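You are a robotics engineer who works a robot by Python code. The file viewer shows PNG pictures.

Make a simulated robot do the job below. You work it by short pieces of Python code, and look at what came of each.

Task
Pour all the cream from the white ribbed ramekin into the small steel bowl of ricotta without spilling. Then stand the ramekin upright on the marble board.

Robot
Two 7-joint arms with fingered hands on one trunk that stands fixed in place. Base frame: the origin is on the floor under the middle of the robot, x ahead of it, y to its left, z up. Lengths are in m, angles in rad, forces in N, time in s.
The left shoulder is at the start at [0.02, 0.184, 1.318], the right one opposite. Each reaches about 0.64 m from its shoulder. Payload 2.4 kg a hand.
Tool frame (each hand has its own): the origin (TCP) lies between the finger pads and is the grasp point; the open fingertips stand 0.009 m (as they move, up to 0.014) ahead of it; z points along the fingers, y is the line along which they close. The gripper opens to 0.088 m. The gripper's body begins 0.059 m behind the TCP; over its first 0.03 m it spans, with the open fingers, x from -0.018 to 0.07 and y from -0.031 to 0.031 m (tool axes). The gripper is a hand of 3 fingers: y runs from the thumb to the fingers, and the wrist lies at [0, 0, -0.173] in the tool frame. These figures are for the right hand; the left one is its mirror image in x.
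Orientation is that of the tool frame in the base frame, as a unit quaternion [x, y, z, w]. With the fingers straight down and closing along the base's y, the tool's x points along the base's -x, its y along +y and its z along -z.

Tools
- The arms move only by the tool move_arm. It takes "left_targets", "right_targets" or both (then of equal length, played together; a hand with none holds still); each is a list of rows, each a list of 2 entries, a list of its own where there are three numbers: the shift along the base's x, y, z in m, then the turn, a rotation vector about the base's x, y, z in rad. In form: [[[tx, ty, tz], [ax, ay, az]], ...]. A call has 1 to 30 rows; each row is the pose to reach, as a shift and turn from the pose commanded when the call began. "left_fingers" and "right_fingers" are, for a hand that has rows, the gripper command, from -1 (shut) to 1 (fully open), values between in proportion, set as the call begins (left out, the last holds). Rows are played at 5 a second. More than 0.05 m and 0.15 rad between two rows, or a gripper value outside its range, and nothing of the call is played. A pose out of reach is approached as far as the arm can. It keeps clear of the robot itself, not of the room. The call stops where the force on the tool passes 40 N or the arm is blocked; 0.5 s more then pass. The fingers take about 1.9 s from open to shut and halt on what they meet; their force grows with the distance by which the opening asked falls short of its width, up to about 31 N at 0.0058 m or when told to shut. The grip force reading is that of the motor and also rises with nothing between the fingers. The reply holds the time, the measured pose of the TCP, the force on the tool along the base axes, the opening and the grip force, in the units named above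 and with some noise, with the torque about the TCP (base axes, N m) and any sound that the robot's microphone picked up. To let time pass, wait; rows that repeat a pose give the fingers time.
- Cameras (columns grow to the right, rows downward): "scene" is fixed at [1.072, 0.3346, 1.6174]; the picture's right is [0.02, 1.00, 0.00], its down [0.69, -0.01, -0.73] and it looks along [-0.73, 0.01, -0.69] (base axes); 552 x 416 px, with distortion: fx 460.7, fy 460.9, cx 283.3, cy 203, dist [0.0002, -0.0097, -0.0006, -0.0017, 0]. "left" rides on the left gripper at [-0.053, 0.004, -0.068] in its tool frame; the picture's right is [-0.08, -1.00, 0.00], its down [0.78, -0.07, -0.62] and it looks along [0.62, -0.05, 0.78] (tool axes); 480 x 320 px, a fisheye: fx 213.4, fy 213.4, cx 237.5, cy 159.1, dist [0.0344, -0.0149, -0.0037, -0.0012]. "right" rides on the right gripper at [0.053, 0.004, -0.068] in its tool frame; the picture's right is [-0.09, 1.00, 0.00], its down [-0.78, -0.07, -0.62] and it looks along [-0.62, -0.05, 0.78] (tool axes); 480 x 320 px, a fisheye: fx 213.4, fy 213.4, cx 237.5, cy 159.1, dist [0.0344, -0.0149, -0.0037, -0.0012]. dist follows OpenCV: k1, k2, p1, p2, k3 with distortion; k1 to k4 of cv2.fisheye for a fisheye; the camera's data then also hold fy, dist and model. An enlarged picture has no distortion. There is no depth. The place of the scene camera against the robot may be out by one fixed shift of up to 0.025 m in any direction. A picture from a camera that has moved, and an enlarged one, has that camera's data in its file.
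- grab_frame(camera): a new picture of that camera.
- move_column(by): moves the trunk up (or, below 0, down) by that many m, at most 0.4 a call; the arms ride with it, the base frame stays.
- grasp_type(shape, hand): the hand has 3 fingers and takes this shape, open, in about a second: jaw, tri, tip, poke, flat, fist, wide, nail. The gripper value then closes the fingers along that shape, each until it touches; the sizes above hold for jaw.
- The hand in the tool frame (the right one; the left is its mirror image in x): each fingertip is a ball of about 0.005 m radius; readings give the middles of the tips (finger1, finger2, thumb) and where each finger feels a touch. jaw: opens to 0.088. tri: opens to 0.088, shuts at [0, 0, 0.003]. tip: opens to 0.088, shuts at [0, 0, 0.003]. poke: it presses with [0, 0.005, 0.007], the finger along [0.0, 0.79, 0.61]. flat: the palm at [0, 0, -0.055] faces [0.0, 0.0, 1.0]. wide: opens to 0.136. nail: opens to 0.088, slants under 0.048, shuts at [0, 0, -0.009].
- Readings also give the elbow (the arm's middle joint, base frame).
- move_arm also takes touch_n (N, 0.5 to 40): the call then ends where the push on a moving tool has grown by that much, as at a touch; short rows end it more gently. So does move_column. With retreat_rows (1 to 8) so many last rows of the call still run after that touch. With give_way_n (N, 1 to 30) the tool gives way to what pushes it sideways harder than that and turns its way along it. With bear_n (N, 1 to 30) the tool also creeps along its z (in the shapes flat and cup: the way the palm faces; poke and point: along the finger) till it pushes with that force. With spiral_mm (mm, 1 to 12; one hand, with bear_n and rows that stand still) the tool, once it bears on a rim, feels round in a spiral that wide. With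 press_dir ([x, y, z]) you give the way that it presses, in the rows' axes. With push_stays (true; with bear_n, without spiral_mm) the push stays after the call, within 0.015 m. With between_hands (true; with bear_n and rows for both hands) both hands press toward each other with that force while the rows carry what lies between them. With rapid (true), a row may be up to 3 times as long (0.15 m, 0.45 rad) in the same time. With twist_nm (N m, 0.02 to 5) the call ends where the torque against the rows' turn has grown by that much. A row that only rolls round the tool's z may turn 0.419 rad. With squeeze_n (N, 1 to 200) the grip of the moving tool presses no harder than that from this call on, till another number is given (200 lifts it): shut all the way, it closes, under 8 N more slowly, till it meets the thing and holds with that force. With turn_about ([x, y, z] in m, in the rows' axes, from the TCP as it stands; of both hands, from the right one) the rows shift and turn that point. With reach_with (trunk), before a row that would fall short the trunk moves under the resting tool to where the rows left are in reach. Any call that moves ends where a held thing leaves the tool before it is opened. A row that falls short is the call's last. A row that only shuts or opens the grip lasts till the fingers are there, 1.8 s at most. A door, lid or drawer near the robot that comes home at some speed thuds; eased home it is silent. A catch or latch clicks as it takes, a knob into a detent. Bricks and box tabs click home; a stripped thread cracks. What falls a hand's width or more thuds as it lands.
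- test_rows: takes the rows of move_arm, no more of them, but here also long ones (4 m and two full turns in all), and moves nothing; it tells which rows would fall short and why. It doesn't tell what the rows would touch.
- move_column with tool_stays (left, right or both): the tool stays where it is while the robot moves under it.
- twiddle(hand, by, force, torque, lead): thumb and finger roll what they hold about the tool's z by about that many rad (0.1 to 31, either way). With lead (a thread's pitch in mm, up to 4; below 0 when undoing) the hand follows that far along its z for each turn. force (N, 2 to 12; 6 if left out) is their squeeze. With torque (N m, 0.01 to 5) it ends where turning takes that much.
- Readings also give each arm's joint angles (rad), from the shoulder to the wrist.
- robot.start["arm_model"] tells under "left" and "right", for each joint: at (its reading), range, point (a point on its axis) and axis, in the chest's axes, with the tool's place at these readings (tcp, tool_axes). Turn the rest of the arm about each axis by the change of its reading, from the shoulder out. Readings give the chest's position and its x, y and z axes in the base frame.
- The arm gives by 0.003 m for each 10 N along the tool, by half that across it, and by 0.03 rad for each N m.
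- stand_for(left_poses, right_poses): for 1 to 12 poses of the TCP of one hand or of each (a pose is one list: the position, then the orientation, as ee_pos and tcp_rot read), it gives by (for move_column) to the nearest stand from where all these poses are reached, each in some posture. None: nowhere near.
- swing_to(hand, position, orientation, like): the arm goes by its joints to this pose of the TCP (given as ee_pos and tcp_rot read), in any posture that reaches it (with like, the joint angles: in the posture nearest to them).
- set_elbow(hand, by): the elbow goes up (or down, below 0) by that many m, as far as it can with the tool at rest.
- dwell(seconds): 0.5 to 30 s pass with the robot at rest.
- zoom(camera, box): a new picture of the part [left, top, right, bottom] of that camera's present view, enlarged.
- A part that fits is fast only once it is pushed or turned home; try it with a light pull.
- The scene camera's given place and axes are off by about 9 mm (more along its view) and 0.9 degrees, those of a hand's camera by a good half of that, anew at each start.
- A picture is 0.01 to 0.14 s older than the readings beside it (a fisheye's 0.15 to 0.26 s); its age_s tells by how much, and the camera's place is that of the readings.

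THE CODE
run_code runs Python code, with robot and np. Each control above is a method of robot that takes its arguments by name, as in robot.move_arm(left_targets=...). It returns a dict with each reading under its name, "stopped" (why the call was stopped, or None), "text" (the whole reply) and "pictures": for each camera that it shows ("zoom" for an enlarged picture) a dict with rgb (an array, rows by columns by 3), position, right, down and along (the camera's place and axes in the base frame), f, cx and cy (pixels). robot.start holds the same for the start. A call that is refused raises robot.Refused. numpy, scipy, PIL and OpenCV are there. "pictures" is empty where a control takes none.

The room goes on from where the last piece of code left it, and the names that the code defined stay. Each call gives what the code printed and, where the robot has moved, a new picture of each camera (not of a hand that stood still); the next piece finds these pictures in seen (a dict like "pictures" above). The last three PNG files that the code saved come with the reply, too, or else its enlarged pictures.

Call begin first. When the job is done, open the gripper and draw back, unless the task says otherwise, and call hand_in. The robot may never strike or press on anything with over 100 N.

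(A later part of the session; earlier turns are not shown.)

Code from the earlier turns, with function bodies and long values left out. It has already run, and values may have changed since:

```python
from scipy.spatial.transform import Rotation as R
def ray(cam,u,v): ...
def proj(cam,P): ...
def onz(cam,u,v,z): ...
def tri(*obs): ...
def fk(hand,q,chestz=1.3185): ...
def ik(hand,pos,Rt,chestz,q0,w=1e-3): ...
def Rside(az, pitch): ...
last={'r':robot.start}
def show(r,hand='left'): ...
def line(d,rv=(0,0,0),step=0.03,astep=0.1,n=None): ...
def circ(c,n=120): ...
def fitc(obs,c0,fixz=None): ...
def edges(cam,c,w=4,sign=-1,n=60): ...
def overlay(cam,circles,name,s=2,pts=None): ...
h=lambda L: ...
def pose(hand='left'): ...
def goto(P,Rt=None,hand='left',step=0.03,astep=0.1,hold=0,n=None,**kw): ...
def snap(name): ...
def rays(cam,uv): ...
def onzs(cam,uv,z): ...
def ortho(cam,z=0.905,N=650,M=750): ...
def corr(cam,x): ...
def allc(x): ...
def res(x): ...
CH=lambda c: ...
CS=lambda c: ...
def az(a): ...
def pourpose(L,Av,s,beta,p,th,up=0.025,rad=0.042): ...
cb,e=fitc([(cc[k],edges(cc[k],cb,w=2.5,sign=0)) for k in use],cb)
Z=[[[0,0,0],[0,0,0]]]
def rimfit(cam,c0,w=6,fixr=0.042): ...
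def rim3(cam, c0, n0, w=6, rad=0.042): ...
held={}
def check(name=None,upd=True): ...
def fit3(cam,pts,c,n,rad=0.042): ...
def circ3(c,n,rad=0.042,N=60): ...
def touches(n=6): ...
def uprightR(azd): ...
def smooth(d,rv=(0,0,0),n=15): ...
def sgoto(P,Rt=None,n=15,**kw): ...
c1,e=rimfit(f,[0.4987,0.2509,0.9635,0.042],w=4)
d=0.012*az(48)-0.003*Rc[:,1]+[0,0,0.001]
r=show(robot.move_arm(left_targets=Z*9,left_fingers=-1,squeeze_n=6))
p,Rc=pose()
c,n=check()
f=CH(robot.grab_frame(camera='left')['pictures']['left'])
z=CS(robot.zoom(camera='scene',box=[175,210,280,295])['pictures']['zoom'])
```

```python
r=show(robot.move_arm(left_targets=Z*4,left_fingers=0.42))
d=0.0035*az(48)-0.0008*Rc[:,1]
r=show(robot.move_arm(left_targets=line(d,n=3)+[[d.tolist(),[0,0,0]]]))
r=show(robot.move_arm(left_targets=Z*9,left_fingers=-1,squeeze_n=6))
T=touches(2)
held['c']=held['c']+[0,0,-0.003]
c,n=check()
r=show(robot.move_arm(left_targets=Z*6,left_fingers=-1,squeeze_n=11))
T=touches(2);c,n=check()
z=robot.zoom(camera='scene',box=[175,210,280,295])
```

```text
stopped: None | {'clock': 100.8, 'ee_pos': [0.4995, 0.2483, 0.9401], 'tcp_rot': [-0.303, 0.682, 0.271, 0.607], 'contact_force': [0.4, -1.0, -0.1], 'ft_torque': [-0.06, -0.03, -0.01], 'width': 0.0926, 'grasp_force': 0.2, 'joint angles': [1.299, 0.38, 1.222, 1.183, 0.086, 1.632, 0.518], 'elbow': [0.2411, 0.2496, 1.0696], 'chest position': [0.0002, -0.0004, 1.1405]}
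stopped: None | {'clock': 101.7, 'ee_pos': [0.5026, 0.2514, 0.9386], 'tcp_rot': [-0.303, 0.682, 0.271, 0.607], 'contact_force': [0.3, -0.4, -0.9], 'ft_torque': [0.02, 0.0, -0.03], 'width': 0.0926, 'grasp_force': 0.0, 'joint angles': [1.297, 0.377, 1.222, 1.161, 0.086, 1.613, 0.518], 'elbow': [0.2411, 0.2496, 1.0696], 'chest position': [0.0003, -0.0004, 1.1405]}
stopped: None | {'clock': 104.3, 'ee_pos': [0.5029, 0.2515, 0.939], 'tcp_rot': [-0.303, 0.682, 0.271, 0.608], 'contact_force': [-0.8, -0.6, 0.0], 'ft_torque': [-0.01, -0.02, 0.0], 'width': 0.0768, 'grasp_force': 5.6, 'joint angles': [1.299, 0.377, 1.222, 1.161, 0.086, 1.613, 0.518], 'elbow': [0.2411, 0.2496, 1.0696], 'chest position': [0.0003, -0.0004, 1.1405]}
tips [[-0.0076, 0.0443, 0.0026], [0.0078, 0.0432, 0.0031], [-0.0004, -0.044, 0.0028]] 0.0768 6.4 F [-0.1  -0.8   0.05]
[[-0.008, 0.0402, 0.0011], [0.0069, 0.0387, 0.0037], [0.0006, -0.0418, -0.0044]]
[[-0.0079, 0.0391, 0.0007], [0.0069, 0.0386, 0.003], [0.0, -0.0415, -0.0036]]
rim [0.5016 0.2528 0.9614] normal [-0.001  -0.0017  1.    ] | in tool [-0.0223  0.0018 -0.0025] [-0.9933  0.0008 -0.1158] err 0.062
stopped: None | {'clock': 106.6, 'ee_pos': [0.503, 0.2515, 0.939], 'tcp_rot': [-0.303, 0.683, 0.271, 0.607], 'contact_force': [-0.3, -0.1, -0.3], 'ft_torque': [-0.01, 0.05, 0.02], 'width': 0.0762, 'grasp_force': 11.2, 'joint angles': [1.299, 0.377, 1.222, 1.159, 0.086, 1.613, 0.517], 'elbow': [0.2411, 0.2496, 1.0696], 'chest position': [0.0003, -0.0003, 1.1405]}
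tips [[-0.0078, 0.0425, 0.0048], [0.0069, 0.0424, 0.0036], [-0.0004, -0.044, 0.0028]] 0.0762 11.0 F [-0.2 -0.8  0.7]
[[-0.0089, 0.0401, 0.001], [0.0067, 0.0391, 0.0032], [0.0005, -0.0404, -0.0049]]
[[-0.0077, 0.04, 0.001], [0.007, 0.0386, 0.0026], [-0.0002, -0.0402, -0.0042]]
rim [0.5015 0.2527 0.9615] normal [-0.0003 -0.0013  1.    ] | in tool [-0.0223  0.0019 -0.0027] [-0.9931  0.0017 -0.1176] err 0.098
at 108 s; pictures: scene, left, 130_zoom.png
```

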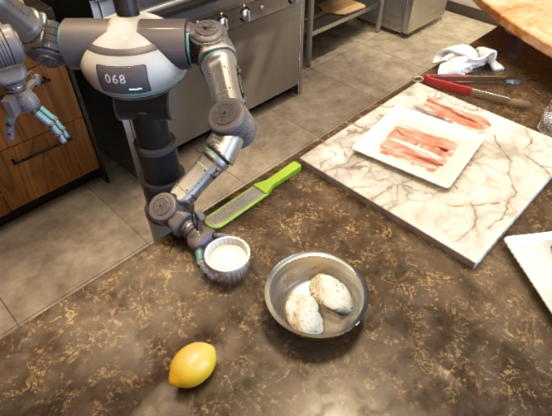

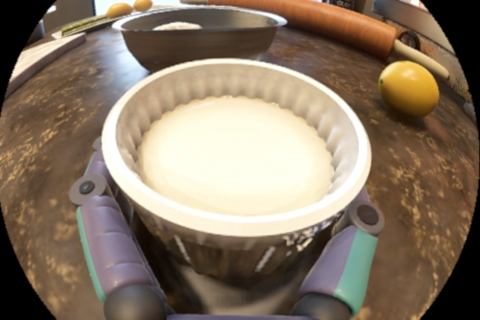

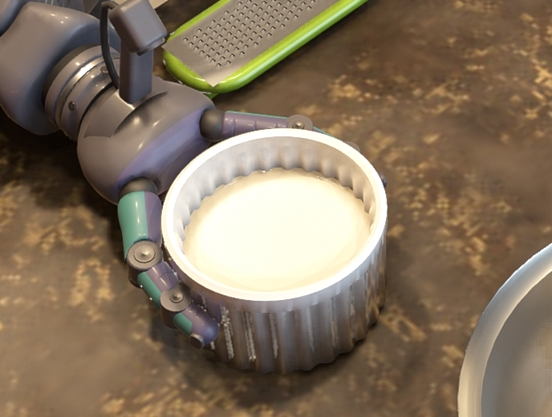

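```python
held0=dict(held)
for dz in (0.004,0.006):
    r=show(robot.move_arm(left_targets=smooth([0,0,dz],n=6)))
    T=touches(2);c,n=check()
    if np.linalg.norm(held['c']-held0['c'])>0.002: break
```

```text
stopped: None | {'clock': 109.2, 'ee_pos': [0.5026, 0.2515, 0.9429], 'tcp_rot': [-0.303, 0.683, 0.271, 0.608], 'contact_force': [-0.2, -0.7, -2.2], 'ft_torque': [0.02, -0.02, 0.03], 'width': 0.0762, 'grasp_force': 10.9, 'joint angles': [1.307, 0.387, 1.222, 1.178, 0.089, 1.62, 0.511], 'elbow': [0.2422, 0.2526, 1.0697], 'chest position': [0.0004, -0.0003, 1.1405]}
tips [[-0.0078, 0.0425, 0.0048], [0.0069, 0.0424, 0.0036], [-0.0004, -0.044, 0.0028]] 0.0762 11.1 F [-0.25 -0.45 -2.3 ]
[[-0.0076, 0.0402, 0.0008], [0.0069, 0.0402, 0.0026], [0.0003, -0.0402, -0.0048]]
[[-0.0081, 0.0402, 0.001], [0.0061, 0.0395, 0.0026], [0.0007, -0.0402, -0.005]]
rim [0.5027 0.2528 0.9652] normal [0.0037 0.0038 1.    ] | in tool [-0.0221  0.0008 -0.0016] [-0.9939  0.0014 -0.1099] err 0.08
stopped: None | {'clock': 111.5, 'ee_pos': [0.5019, 0.2518, 0.9493], 'tcp_rot': [-0.302, 0.682, 0.271, 0.608], 'contact_force': [-0.4, 0.8, -2.8], 'ft_torque': [0.0, -0.04, -0.02], 'width': 0.0761, 'grasp_force': 11.2, 'joint angles': [1.323, 0.396, 1.225, 1.199, 0.094, 1.628, 0.501], 'elbow': [0.2423, 0.2554, 1.0759], 'chest position': [0.0004, -0.0003, 1.1405]}
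tips [[-0.0078, 0.0425, 0.0048], [0.0069, 0.0424, 0.0036], [-0.0004, -0.044, 0.0028]] 0.0761 11.3 F [ 0.05  0.   -2.7 ]
[[-0.0077, 0.0402, 0.0015], [0.0071, 0.0387, 0.0033], [-0.0003, -0.0402, -0.0044]]
[[-0.0087, 0.0396, 0.0015], [0.0069, 0.0391, 0.0026], [-0.0006, -0.0414, -0.0051]]
rim [0.5017 0.2511 0.9719] normal [-0.0104 -0.0096  0.9999] | in tool [-0.0226 -0.0004 -0.0032] [-0.9916  0.0028 -0.1291] err 0.104
at 113 s; pictures: scene, left
```

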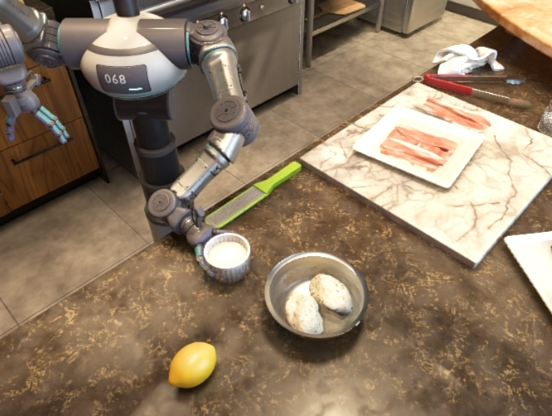

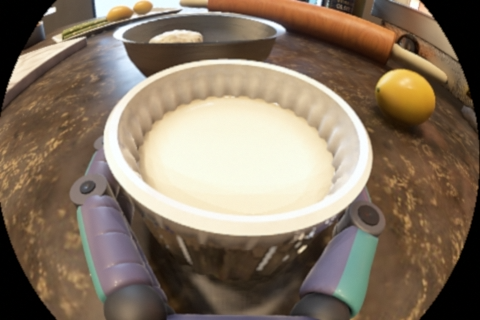

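```python
# fixed camera-in-tool pose, averaged over readings
acc=[];accp=[]
for k in range(8):
    r=robot.dwell(seconds=0.5);last['r']=r;f=robot.grab_frame(camera='left')['pictures']['left'];p,Rc=pose()
    acc.append(np.r_[Rc.T@(f['position']-p),Rc.T@f['right'],Rc.T@f['down'],Rc.T@f['along']]);accp.append(p)
m=np.mean(acc,0);print(m,np.std(acc,0))
CT=dict(position=np.array([-0.053,0.004,-0.068])*0+m[:3],right=m[3:6],down=m[6:9],along=m[9:12])
def check(name=None,upd=True,w=4):
    f=dict(robot.grab_frame(camera='left')['pictures']['left']);f.update(CT);f=CH(f);p,Rc=pose()
    c,n,e=rim3(f,held['c'],held['n'],w=w)
    print('in tool',c,n,'err',round(e,3),'| world',p+Rc@c,'tilt',round(np.degrees(np.arccos((Rc@n)[2])),1))
    if upd: held['c']=c;held['n']=n
    if name: overlay(f,[circ3(c,n)],name)
    return f
check();check()
r=show(robot.move_arm(left_targets=smooth([-0.005,0,0.10],n=14)))
r=show(robot.dwell(seconds=0.5));check()
r=show(robot.move_column(by=-0.025))
r=show(robot.dwell(seconds=0.5));check()
def Rram():
    # rotation tool<-ramekin frame (x: hand heading, z: ramekin axis)
    n=held1['n'];hx=np.array([0,0,1.])-n*n[2];hx/=np.linalg.norm(hx);return np.c_[hx,np.cross(n,hx),n]
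held1=dict(held)
BETA=32
def ppose(L,Av,th):
    u=az(Av+90);Rr=R.from_rotvec(np.cross([0,0,1],u)*np.radians(th)).as_matrix()
    Rt=Rr@R.from_euler('z',Av+BETA,degrees=True).as_matrix()@Rram().T
    c=np.array(L)-Rr@(0.042*u)
    return c-Rt@held1['c'],Rt
def plan(th):
    t=np.radians(th); low=max(0.05*np.cos(t)-0.005*np.sin(t),0)
    z=0.978+0.5*(low+np.sqrt(low**2+0.015**2))+0.003
    return ppose([0.565,0.393,z],np.interp(th,[0,115],[11,22]),th)
q=np.array(r['left_joint angles']);cz=r['chest position'][2]
for th in [0,10,20,30,45,60,75,90,105,115,125]:
    P,Rt=plan(th);q,e=ik('left',P,Rt,cz,q); print(th,P.round(3),q.round(2),round(e,4),fk('left',q,cz)[2][[3,5]].round(3).tolist())
```

```text
[-0.0513  0.0043 -0.0671 -0.0842 -0.9964  0.0016  0.781  -0.067  -0.6209
  0.6187 -0.0509  0.7839] [0.0001 0.0001 0.0001 0.0003 0.     0.0008 0.0005 0.0003 0.0007 0.0006
 0.0008 0.0005]
in tool [-0.0226 -0.0005 -0.0032] [-0.9918  0.0028 -0.1279] err 0.114 | world [0.5018 0.2511 0.9719] tilt 0.7
in tool [-0.0226 -0.0005 -0.0032] [-0.9918  0.0028 -0.1278] err 0.106 | world [0.5018 0.2511 0.9719] tilt 0.7
stopped: None | {'clock': 119.7, 'ee_pos': [0.4981, 0.2504, 1.0509], 'tcp_rot': [-0.303, 0.682, 0.271, 0.607], 'contact_force': [0.5, -0.6, -2.5], 'ft_torque': [0.0, 0.04, 0.01], 'width': 0.0761, 'grasp_force': 10.9, 'joint angles': [1.573, 0.52, 1.278, 1.485, 0.206, 1.752, 0.319], 'elbow': [0.2422, 0.2808, 1.134], 'chest position': [0.0004, -0.0003, 1.1405]}
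stopped: None | {'clock': 120.6, 'ee_pos': [0.4981, 0.2503, 1.0507], 'tcp_rot': [-0.302, 0.683, 0.271, 0.608], 'contact_force': [0.8, 0.3, -2.4], 'ft_torque': [-0.01, 0.0, 0.04], 'width': 0.0761, 'grasp_force': 10.8, 'joint angles': [1.571, 0.52, 1.278, 1.485, 0.204, 1.752, 0.319], 'elbow': [0.2422, 0.2808, 1.134], 'chest position': [0.0004, -0.0003, 1.1405]}
in tool [-0.0226 -0.0004 -0.0031] [-0.9918  0.0058 -0.1275] err 0.13 | world [0.4981 0.2496 1.0735] tilt 0.8
stopped: None | {'clock': 121.5, 'ee_pos': [0.4965, 0.2518, 1.0247], 'tcp_rot': [-0.302, 0.683, 0.271, 0.608], 'contact_force': [-0.2, -0.5, -2.5], 'ft_torque': [0.0, 0.02, 0.0], 'width': 0.0761, 'grasp_force': 10.8, 'joint angles': [1.553, 0.527, 1.3, 1.489, 0.185, 1.758, 0.307], 'elbow': [0.2386, 0.2842, 1.1035], 'chest position': [0.0015, -0.0003, 1.1166]}
stopped: None | {'clock': 122.0, 'ee_pos': [0.4966, 0.2516, 1.0243], 'tcp_rot': [-0.302, 0.683, 0.271, 0.607], 'contact_force': [0.2, -0.1, -1.8], 'ft_torque': [0.01, -0.01, 0.02], 'width': 0.0761, 'grasp_force': 11.5, 'joint angles': [1.553, 0.527, 1.3, 1.489, 0.185, 1.758, 0.307], 'elbow': [0.2386, 0.2842, 1.1035], 'chest position': [0.0015, -0.0003, 1.1166]}
in tool [-0.0226 -0.0004 -0.0032] [-0.9919  0.0044 -0.1272] err 0.112 | world [0.4966 0.2509 1.0471] tilt 0.7
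0 [0.573 0.352 1.009] [1.49 0.52 1.28 0.87 0.15 1.07 0.27] 0.0 [[0.238, 0.281, 1.092], [0.447, 0.235, 1.031]]
10 [0.574 0.349 1.015] [1.51 0.54 1.35 0.89 0.25 1.06 0.28] 0.0 [[0.238, 0.285, 1.099], [0.45, 0.235, 1.053]]
20 [0.575 0.347 1.02 ] [1.53 0.55 1.42 0.9  0.34 1.04 0.31] 0.0 [[0.236, 0.288, 1.104], [0.451, 0.239, 1.072]]
30 [0.576 0.347 1.024] [1.54 0.57 1.49 0.9  0.43 1.01 0.34] 0.0 [[0.234, 0.292, 1.108], [0.451, 0.246, 1.089]]
45 [0.577 0.349 1.028] [1.54 0.61 1.59 0.9  0.57 0.96 0.38] 0.0 [[0.23, 0.301, 1.111], [0.449, 0.264, 1.108]]
60 [0.577 0.354 1.029] [1.53 0.66 1.69 0.9  0.7  0.89 0.43] 0.0 [[0.224, 0.311, 1.111], [0.445, 0.287, 1.118]]
75 [0.575 0.362 1.028] [1.49 0.72 1.78 0.89 0.84 0.8  0.48] 0.0 [[0.216, 0.323, 1.107], [0.438, 0.314, 1.121]]
90 [0.573 0.371 1.03 ] [1.45 0.78 1.88 0.88 1.01 0.71 0.49] 0.0 [[0.207, 0.335, 1.102], [0.428, 0.343, 1.121]]
105 [0.569 0.382 1.034] [1.39 0.83 1.98 0.87 1.21 0.63 0.47] 0.0 [[0.197, 0.345, 1.095], [0.417, 0.372, 1.117]]
115 [0.566 0.39  1.036] [1.34 0.86 2.06 0.85 1.35 0.57 0.44] 0.0 [[0.191, 0.35, 1.088], [0.409, 0.39, 1.109]]
125 [0.563 0.398 1.036] [1.26 0.87 2.19 0.81 1.55 0.53 0.31] 0.0 [[0.187, 0.353, 1.079], [0.402, 0.408, 1.097]]
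at 122 s; pictures: scene, right, left
```

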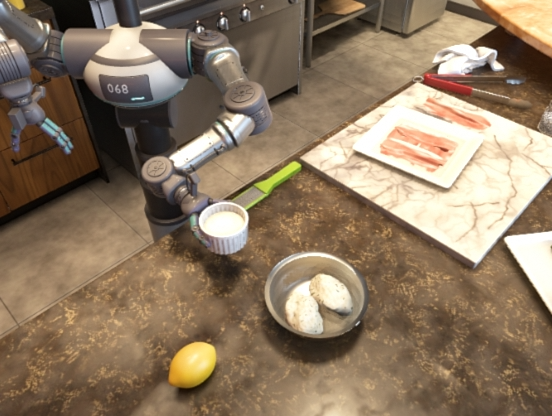

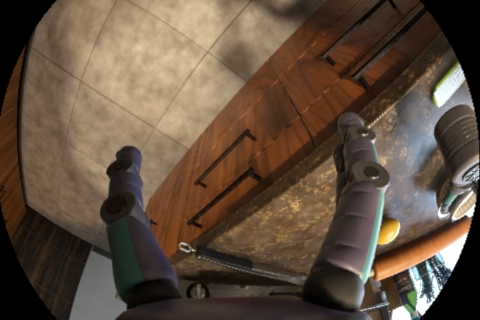

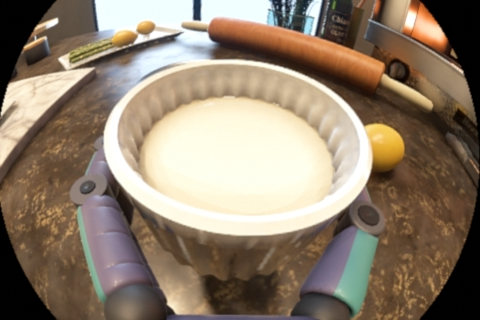

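```python
def plan(th):
    t=np.radians(th); low=max(0.05*np.cos(t)-0.005*np.sin(t),0)
    z=0.978+0.5*(low+np.sqrt(low**2+0.015**2))+0.002
    return ppose([0.571,0.394,z],np.interp(th,[0,115],[11,22]),th)
cmd={}
cmd['p'],cmd['R']=pose()
def rows_for(poses):
    return [[(P-cmd['p']).tolist(),R.from_matrix(Rt@cmd['R'].T).as_rotvec().tolist()] for P,Rt in poses]
def run(poses,**kw):
    r=show(robot.move_arm(left_targets=rows_for(poses),**kw))
    if r['stopped']: cmd['p'],cmd['R']=pose()
    else: cmd['p'],cmd['R']=poses[-1]
    p,Rc=pose(); print('  off',p-poses[-1][0],R.from_matrix(Rc@poses[-1][1].T).as_rotvec(),r.get('sound'))
    return r
def interp(P,Rt,n):
    rv=R.from_matrix(Rt@cmd['R'].T).as_rotvec();s=0.5-0.5*np.cos(np.pi*np.arange(1,n+1)/n)
    return [(cmd['p']+(P-cmd['p'])*k,R.from_rotvec(rv*k).as_matrix()@cmd['R']) for k in s]
P,Rt=plan(0)
r=run(interp(P+[0,0,0.004],Rt,22))
check()
print(robot.test_rows(left_targets=rows_for([plan(t) for t in range(5,126,5)]))['text'])
r=run([plan(t) for t in np.linspace(1,16,14)])
r=show(robot.dwell(seconds=0.5))
check()
def scz(name=None,box=[220,190,390,350],circles=()):
    z=CS(robot.zoom(camera='scene',box=box)['pictures']['zoom'])
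    if name: overlay(z,list(circles),name)
    return z
p,Rc=pose()
scz('o1.png',circles=[cb,circ3(p+Rc@held['c'],Rc@held['n'])])
```

```text
stopped: None | {'clock': 127.2, 'ee_pos': [0.5794, 0.3517, 1.0149], 'tcp_rot': [-0.275, 0.697, 0.243, 0.616], 'contact_force': [-0.4, 0.2, -2.7], 'ft_torque': [-0.03, 0.0, -0.01], 'width': 0.0761, 'grasp_force': 10.7, 'joint angles': [1.503, 0.482, 1.265, 0.799, 0.175, 1.038, 0.257], 'elbow': [0.241, 0.2713, 1.0936], 'chest position': [0.0015, -0.0002, 1.1166]}
  off [ 0.0006 -0.0017  0.0026] [-0.0003 -0.0062  0.0016] None
in tool [-0.0226 -0.0005 -0.0032] [-0.9921  0.0042 -0.1254] err 0.095 | world [0.5795 0.3511 1.0377] tilt 0.3
every row is in reach
left fingertips at the last pose, as now bent (base frame): [[0.559, 0.376, 0.999], [0.562, 0.364, 1.01], [0.586, 0.426, 1.065]]
stopped: None | {'clock': 130.3, 'ee_pos': [0.5823, 0.3475, 1.0167], 'tcp_rot': [-0.371, 0.704, 0.146, 0.588], 'contact_force': [-0.4, 0.4, -1.6], 'ft_torque': [-0.01, 0.0, -0.02], 'width': 0.0745, 'grasp_force': 10.8, 'joint angles': [1.529, 0.501, 1.368, 0.812, 0.33, 1.005, 0.293], 'elbow': [0.2407, 0.2757, 1.1036], 'chest position': [0.0015, -0.0002, 1.1166]}
  off [ 0.0014 -0.0015 -0.0006] [-0.     -0.0015  0.0003] None
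stopped: None | {'clock': 131.1, 'ee_pos': [0.5819, 0.3477, 1.0168], 'tcp_rot': [-0.371, 0.704, 0.146, 0.588], 'contact_force': [0.0, -0.2, -2.3], 'ft_torque': [0.01, 0.01, -0.01], 'width': 0.0747, 'grasp_force': 10.2, 'joint angles': [1.531, 0.504, 1.368, 0.819, 0.328, 1.007, 0.295], 'elbow': [0.2402, 0.282, 1.1], 'chest position': [0.0015, -0.0002, 1.1166]}
in tool [-0.0225 -0.0013 -0.003 ] [-0.9937  0.0046 -0.1121] err 0.124 | world [0.5814 0.3528 1.0389] tilt 16.5
at 131 s; pictures: scene, left, o1.png
```

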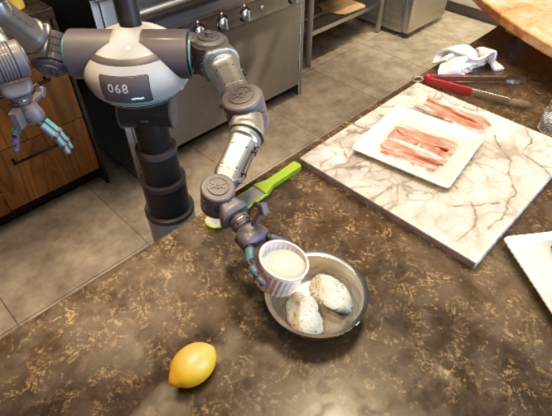

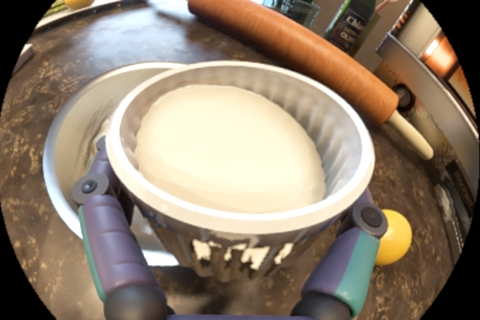

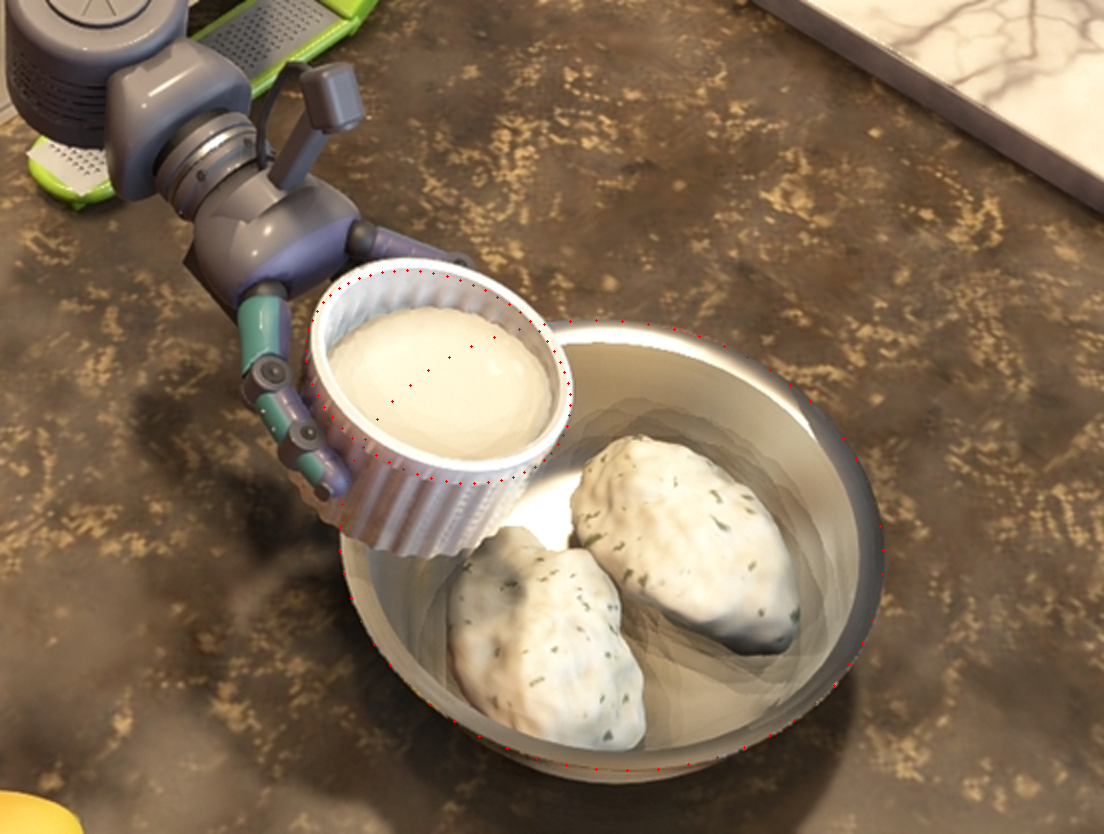

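```python
T=touches(2);check()
r=run([plan(t) for t in np.linspace(16.9,38,25)])
scz('o1.png')
check();print(r['left_fingertips'],r['left_touch'])
```

```text
tips [[-0.008, 0.0424, 0.0041], [0.0075, 0.0428, 0.0034], [0.0, -0.0442, 0.0028]] 0.0752 10.3 F [-0.4   0.25 -2.55]
[[-0.008, 0.0392, 0.001], [0.0078, 0.0388, 0.0025], [0.0004, -0.0418, -0.0063]]
[[-0.0075, 0.0396, 0.001], [0.007, 0.0388, 0.0026], [-0.0002, -0.041, -0.0049]]
in tool [-0.0225 -0.0008 -0.0027] [-0.9943  0.0033 -0.1065] err 0.113 | world [0.5813 0.3533 1.0387] tilt 16.6
stopped: None | {'clock': 137.8, 'ee_pos': [0.5844, 0.3473, 1.027], 'tcp_rot': [-0.493, 0.684, 0.009, 0.537], 'contact_force': [0.5, -0.3, -2.5], 'ft_torque': [0.02, 0.02, -0.01], 'width': 0.0756, 'grasp_force': 10.6, 'joint angles': [1.559, 0.548, 1.506, 0.817, 0.539, 0.953, 0.354], 'elbow': [0.24, 0.2881, 1.1133], 'chest position': [0.0015, -0.0002, 1.1166]}
  off [ 0.0017 -0.0015  0.0017] [0.0023 0.0002 0.0051] None
in tool [-0.0226 -0.0004 -0.0028] [-0.9939  0.0029 -0.1098] err 0.143 | world [0.5812 0.3606 1.0452] tilt 38.3
[[-0.0078, 0.0427, 0.004], [0.0075, 0.0428, 0.0034], [0.0, -0.0442, 0.0028]] [[-0.0083, 0.0403, 0.0015], [0.0077, 0.0395, 0.0032], [-0.0005, -0.0413, -0.0054]]
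at 140 s; pictures: scene, left, o1.png
```

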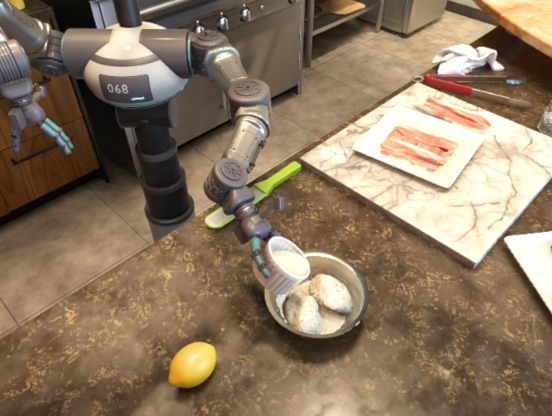

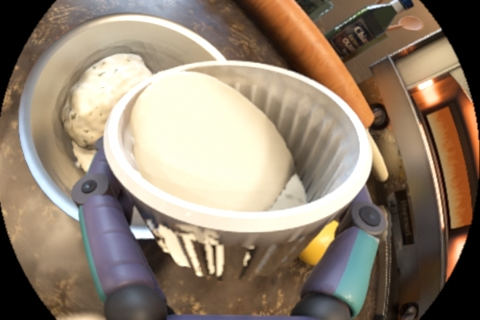

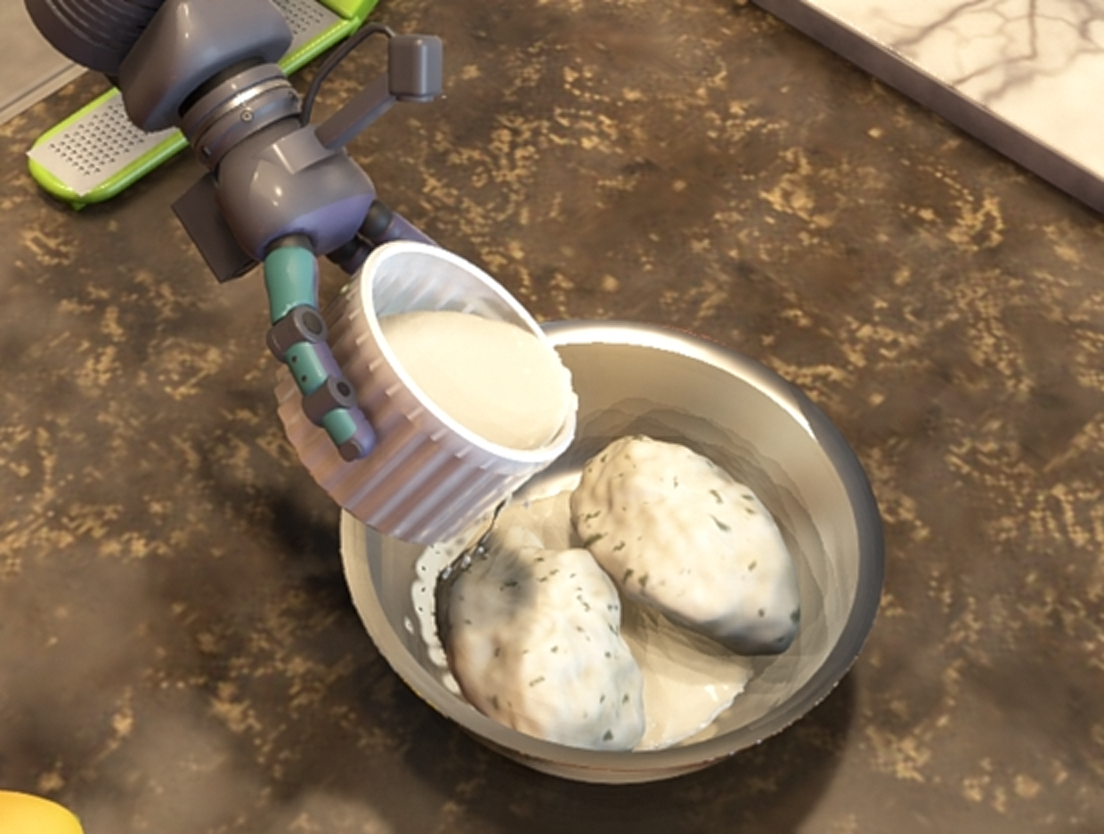

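```python
def plan(th,sh=1.0):
    t=np.radians(th); low=max(0.05*np.cos(t)-0.005*np.sin(t),0)
    z=0.978+0.5*(low+np.sqrt(low**2+0.015**2))+0.002-0.002*sh
    return ppose([0.571,0.394+0.016*sh,z],np.interp(th,[0,115],[11,22]),th)
s=0.5-0.5*np.cos(np.pi*np.arange(1,8)/7)
r=run([plan(38,k) for k in s]+[plan(t) for t in np.linspace(39.2,62,20)])
scz('o1.png',box=[230,220,380,345])
check();print(r['left_fingertips'],r['left_touch'])
```

```text
stopped: None | {'clock': 148.6, 'ee_pos': [0.5832, 0.3722, 1.026], 'tcp_rot': [-0.602, 0.631, -0.145, 0.467], 'contact_force': [-0.6, -0.8, -1.5], 'ft_torque': [0.02, 0.01, 0.02], 'width': 0.0753, 'grasp_force': 10.7, 'joint angles': [1.543, 0.635, 1.648, 0.756, 0.799, 0.794, 0.363], 'elbow': [0.2292, 0.3052, 1.1144], 'chest position': [0.0015, -0.0003, 1.1166]}
  off [0.0007 0.0001 0.0005] [0.006  0.0001 0.0035] None
in tool [-0.0226 -0.0001 -0.0038] [-0.9898  0.0024 -0.1421] err 0.108 | world [0.5767 0.3909 1.0375] tilt 61.1
[[-0.0076, 0.0436, 0.0039], [0.0075, 0.0428, 0.0034], [0.0, -0.0442, 0.0028]] [[-0.0086, 0.0398, 0.0009], [0.007, 0.0387, 0.0028], [-0.0003, -0.0409, -0.0048]]
at 151 s; pictures: scene, left, o1.png
```

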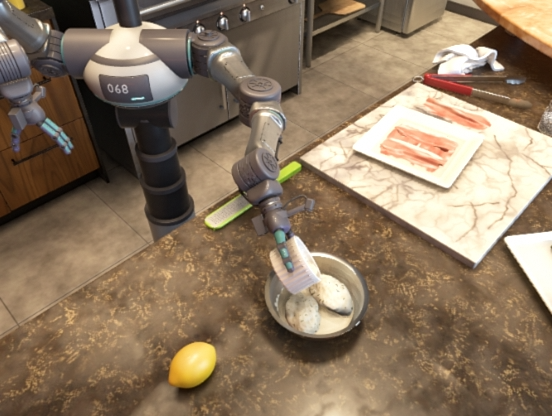

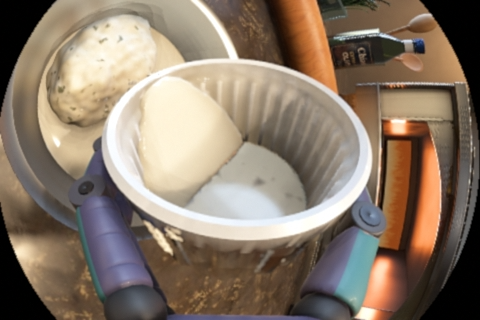

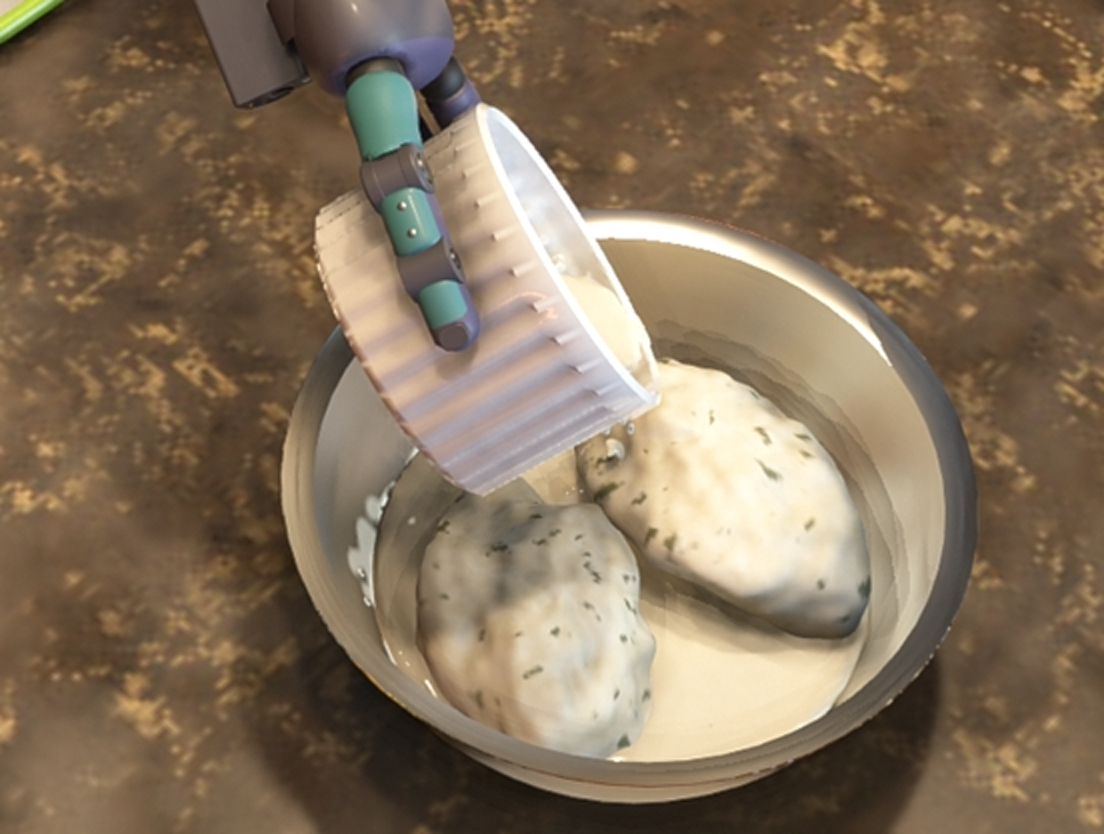

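```python
r=run([plan(t) for t in np.linspace(63.2,97,28)])
check('o1.png');print(r['left_fingertips'],r['left_touch'])
r=run([plan(t) for t in np.linspace(98.5,118,14)])
r=show(robot.dwell(seconds=5))
scz('o2.png',box=[230,220,380,345])
check()
z=robot.zoom(camera='left',box=[90,40,390,260])['pictures']['zoom'];overlay(z,[],'o3.png')
```

```text
stopped: None | {'clock': 160.2, 'ee_pos': [0.5775, 0.3919, 1.0305], 'tcp_rot': [0.711, -0.498, 0.367, -0.335], 'contact_force': [0.0, -0.3, -1.4], 'ft_torque': [-0.01, -0.01, 0.05], 'width': 0.0748, 'grasp_force': 10.6, 'joint angles': [1.47, 0.747, 1.915, 0.688, 1.251, 0.646, 0.288], 'elbow': [0.2128, 0.327, 1.1004], 'chest position': [0.0003, 0.0008, 1.1111]}
  off [ 0.0005 -0.0016  0.0011] [-0.0042 -0.0003 -0.0001] None
in tool [-0.0227 -0.0003 -0.0037] [-0.9909  0.0011 -0.1345] err 0.159 | world [0.5691 0.4132 1.0284] tilt 96.8
[[-0.0076, 0.0436, 0.0039], [0.0075, 0.0428, 0.0034], [0.0, -0.0442, 0.0028]] [[-0.0086, 0.0398, 0.0007], [0.007, 0.0392, 0.0031], [-0.0003, -0.0412, -0.0054]]
stopped: None | {'clock': 164.9, 'ee_pos': [0.5718, 0.4085, 1.0343], 'tcp_rot': [0.74, -0.396, 0.483, -0.248], 'contact_force': [-0.9, 0.2, -0.3], 'ft_torque': [0.04, -0.02, 0.01], 'width': 0.0761, 'grasp_force': 11.3, 'joint angles': [1.382, 0.787, 2.107, 0.616, 1.576, 0.592, 0.154], 'elbow': [0.2029, 0.3399, 1.0892], 'chest position': [0.0004, 0.0008, 1.1111]}
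  off [ 0.0006 -0.0008  0.0015] [0.002  0.0061 0.0016] None
stopped: None | {'clock': 170.2, 'ee_pos': [0.5718, 0.4085, 1.0343], 'tcp_rot': [0.74, -0.396, 0.483, -0.248], 'contact_force': [-0.2, 0.0, -0.8], 'ft_torque': [0.0, -0.02, -0.01], 'width': 0.0761, 'grasp_force': 10.6, 'joint angles': [1.382, 0.785, 2.107, 0.616, 1.576, 0.592, 0.155], 'elbow': [0.2029, 0.3399, 1.0892], 'chest position': [0.0003, 0.0008, 1.1111]}
in tool [-0.023  -0.0004 -0.0032] [-0.9928  0.003  -0.1199] err 0.112 | world [0.564  0.4278 1.024 ] tilt 117.9
at 171 s; pictures: scene, left, o1.png, o2.png, o3.png
```

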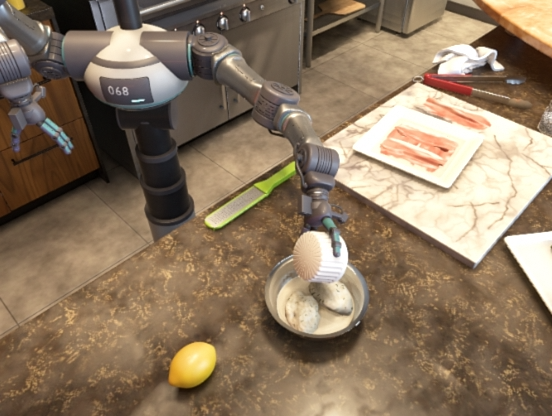

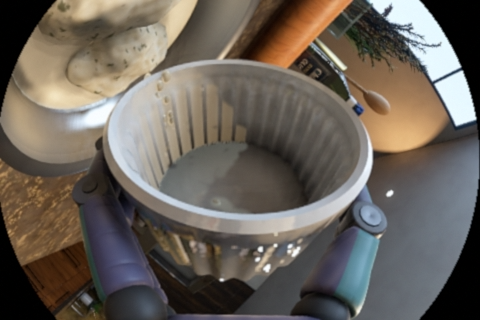

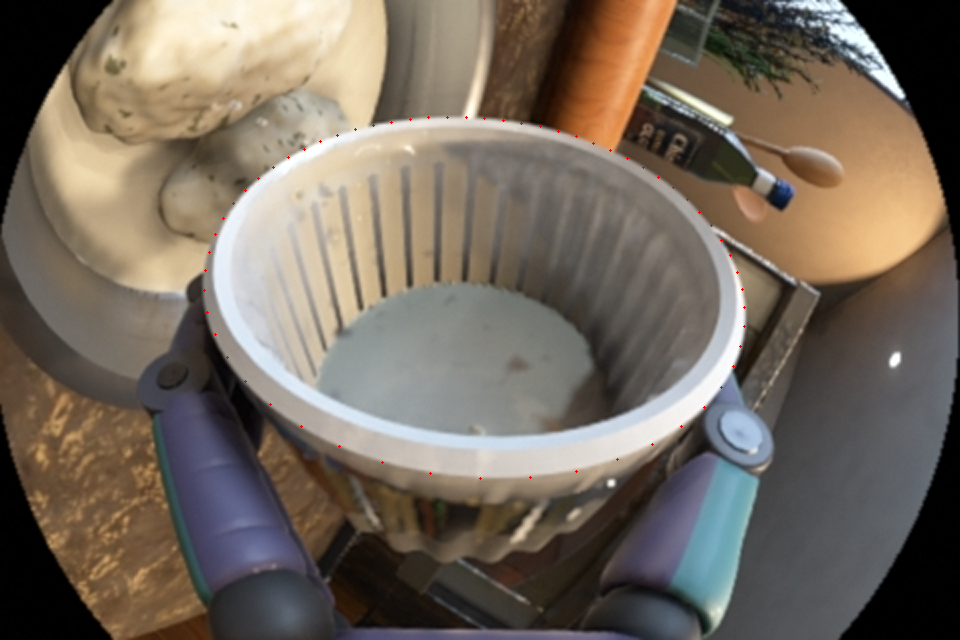

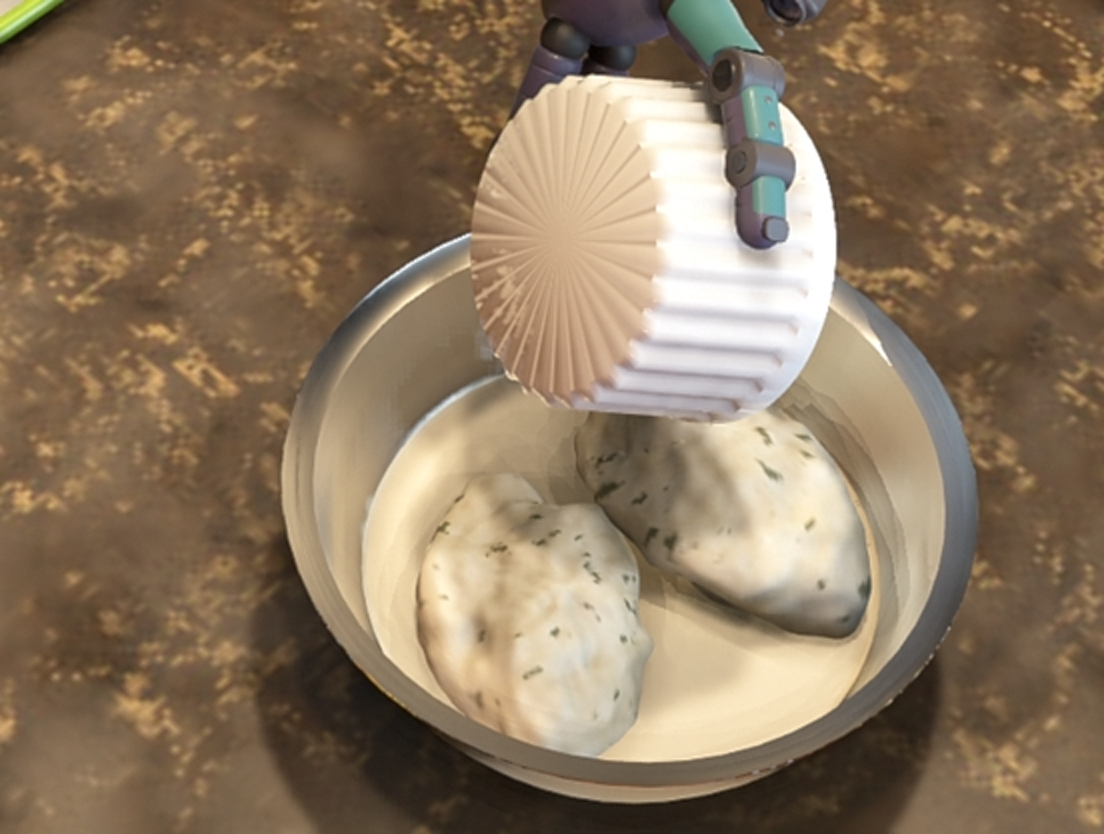

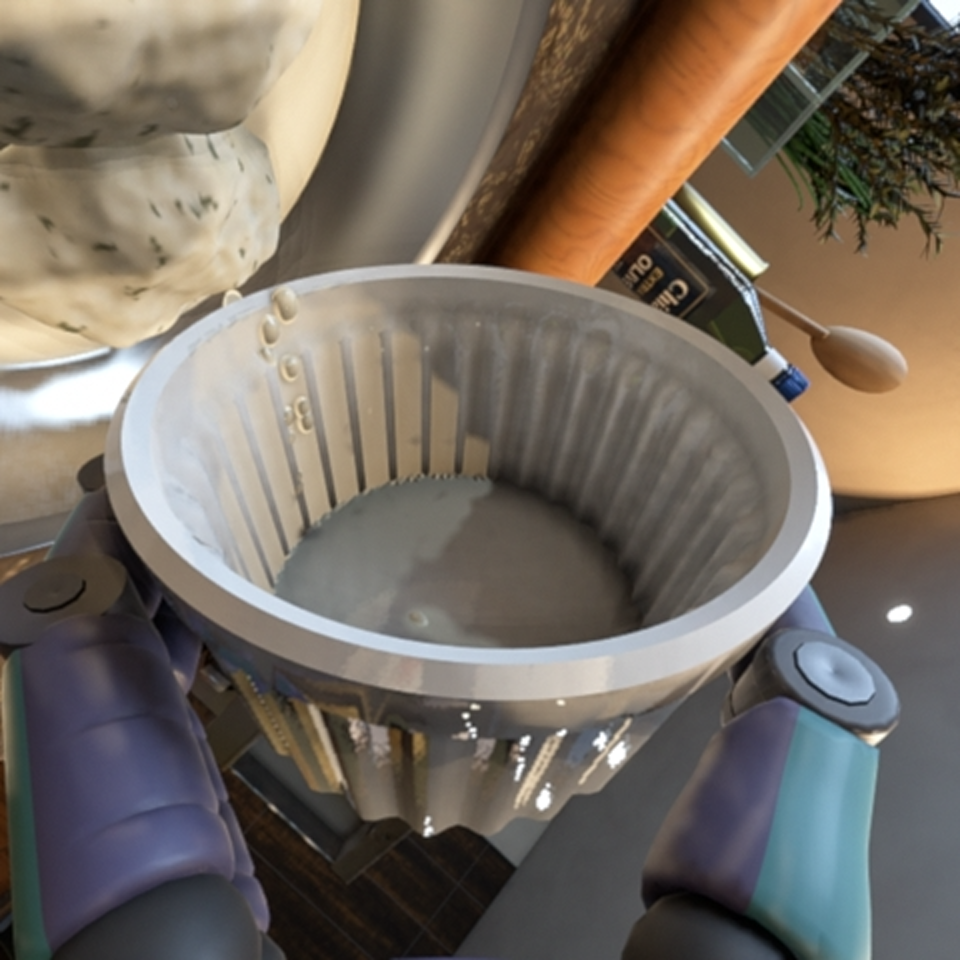

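```python
ps=[plan(t) for t in np.linspace(119.2,130,10)]
print(robot.test_rows(left_targets=rows_for(ps))['text'])
r=run(ps)
r=show(robot.dwell(seconds=8))
z=robot.zoom(camera='left',box=[90,40,390,260])['pictures']['zoom'];overlay(z,[],'o2.png')
r=show(robot.dwell(seconds=8))
check()
z=robot.zoom(camera='left',box=[90,40,390,260])['pictures']['zoom'];overlay(z,[],'o3.png')
```

```text
every row is in reach
left fingertips at the last pose, as now bent (base frame): [[0.559, 0.393, 0.998], [0.562, 0.382, 1.01], [0.584, 0.448, 1.061]]
stopped: None | {'clock': 173.0, 'ee_pos': [0.5679, 0.4176, 1.0328], 'tcp_rot': [0.742, -0.337, 0.547, -0.191], 'contact_force': [0.8, 0.2, -1.5], 'ft_torque': [0.04, 0.03, -0.03], 'width': 0.0755, 'grasp_force': 10.8, 'joint angles': [1.328, 0.77, 2.274, 0.513, 1.796, 0.609, -0.024], 'elbow': [0.2055, 0.3321, 1.0818], 'chest position': [0.0003, 0.0008, 1.1111]}
  off [ 0.0004 -0.0008  0.0009] [0.0026 0.0079 0.0026] None
stopped: None | {'clock': 181.3, 'ee_pos': [0.568, 0.4174, 1.0329], 'tcp_rot': [0.741, -0.339, 0.547, -0.191], 'contact_force': [-0.8, 0.2, -1.2], 'ft_torque': [-0.01, 0.0, 0.01], 'width': 0.075, 'grasp_force': 10.7, 'joint angles': [1.328, 0.77, 2.274, 0.513, 1.796, 0.607, -0.024], 'elbow': [0.2055, 0.3321, 1.0818], 'chest position': [0.0003, 0.0008, 1.1111]}
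stopped: None | {'clock': 189.3, 'ee_pos': [0.568, 0.4174, 1.0329], 'tcp_rot': [0.741, -0.339, 0.547, -0.191], 'contact_force': [-0.4, 0.4, -2.3], 'ft_torque': [0.04, -0.03, 0.03], 'width': 0.075, 'grasp_force': 10.6, 'joint angles': [1.328, 0.77, 2.274, 0.513, 1.796, 0.607, -0.024], 'elbow': [0.2055, 0.3321, 1.0818], 'chest position': [0.0003, 0.0008, 1.1111]}
in tool [-0.0229 -0.0004 -0.0038] [-0.991   0.0038 -0.1337] err 0.131 | world [0.5607 0.4343 1.0188] tilt 129.3
at 189 s; pictures: scene, left, o2.png, o3.png
```

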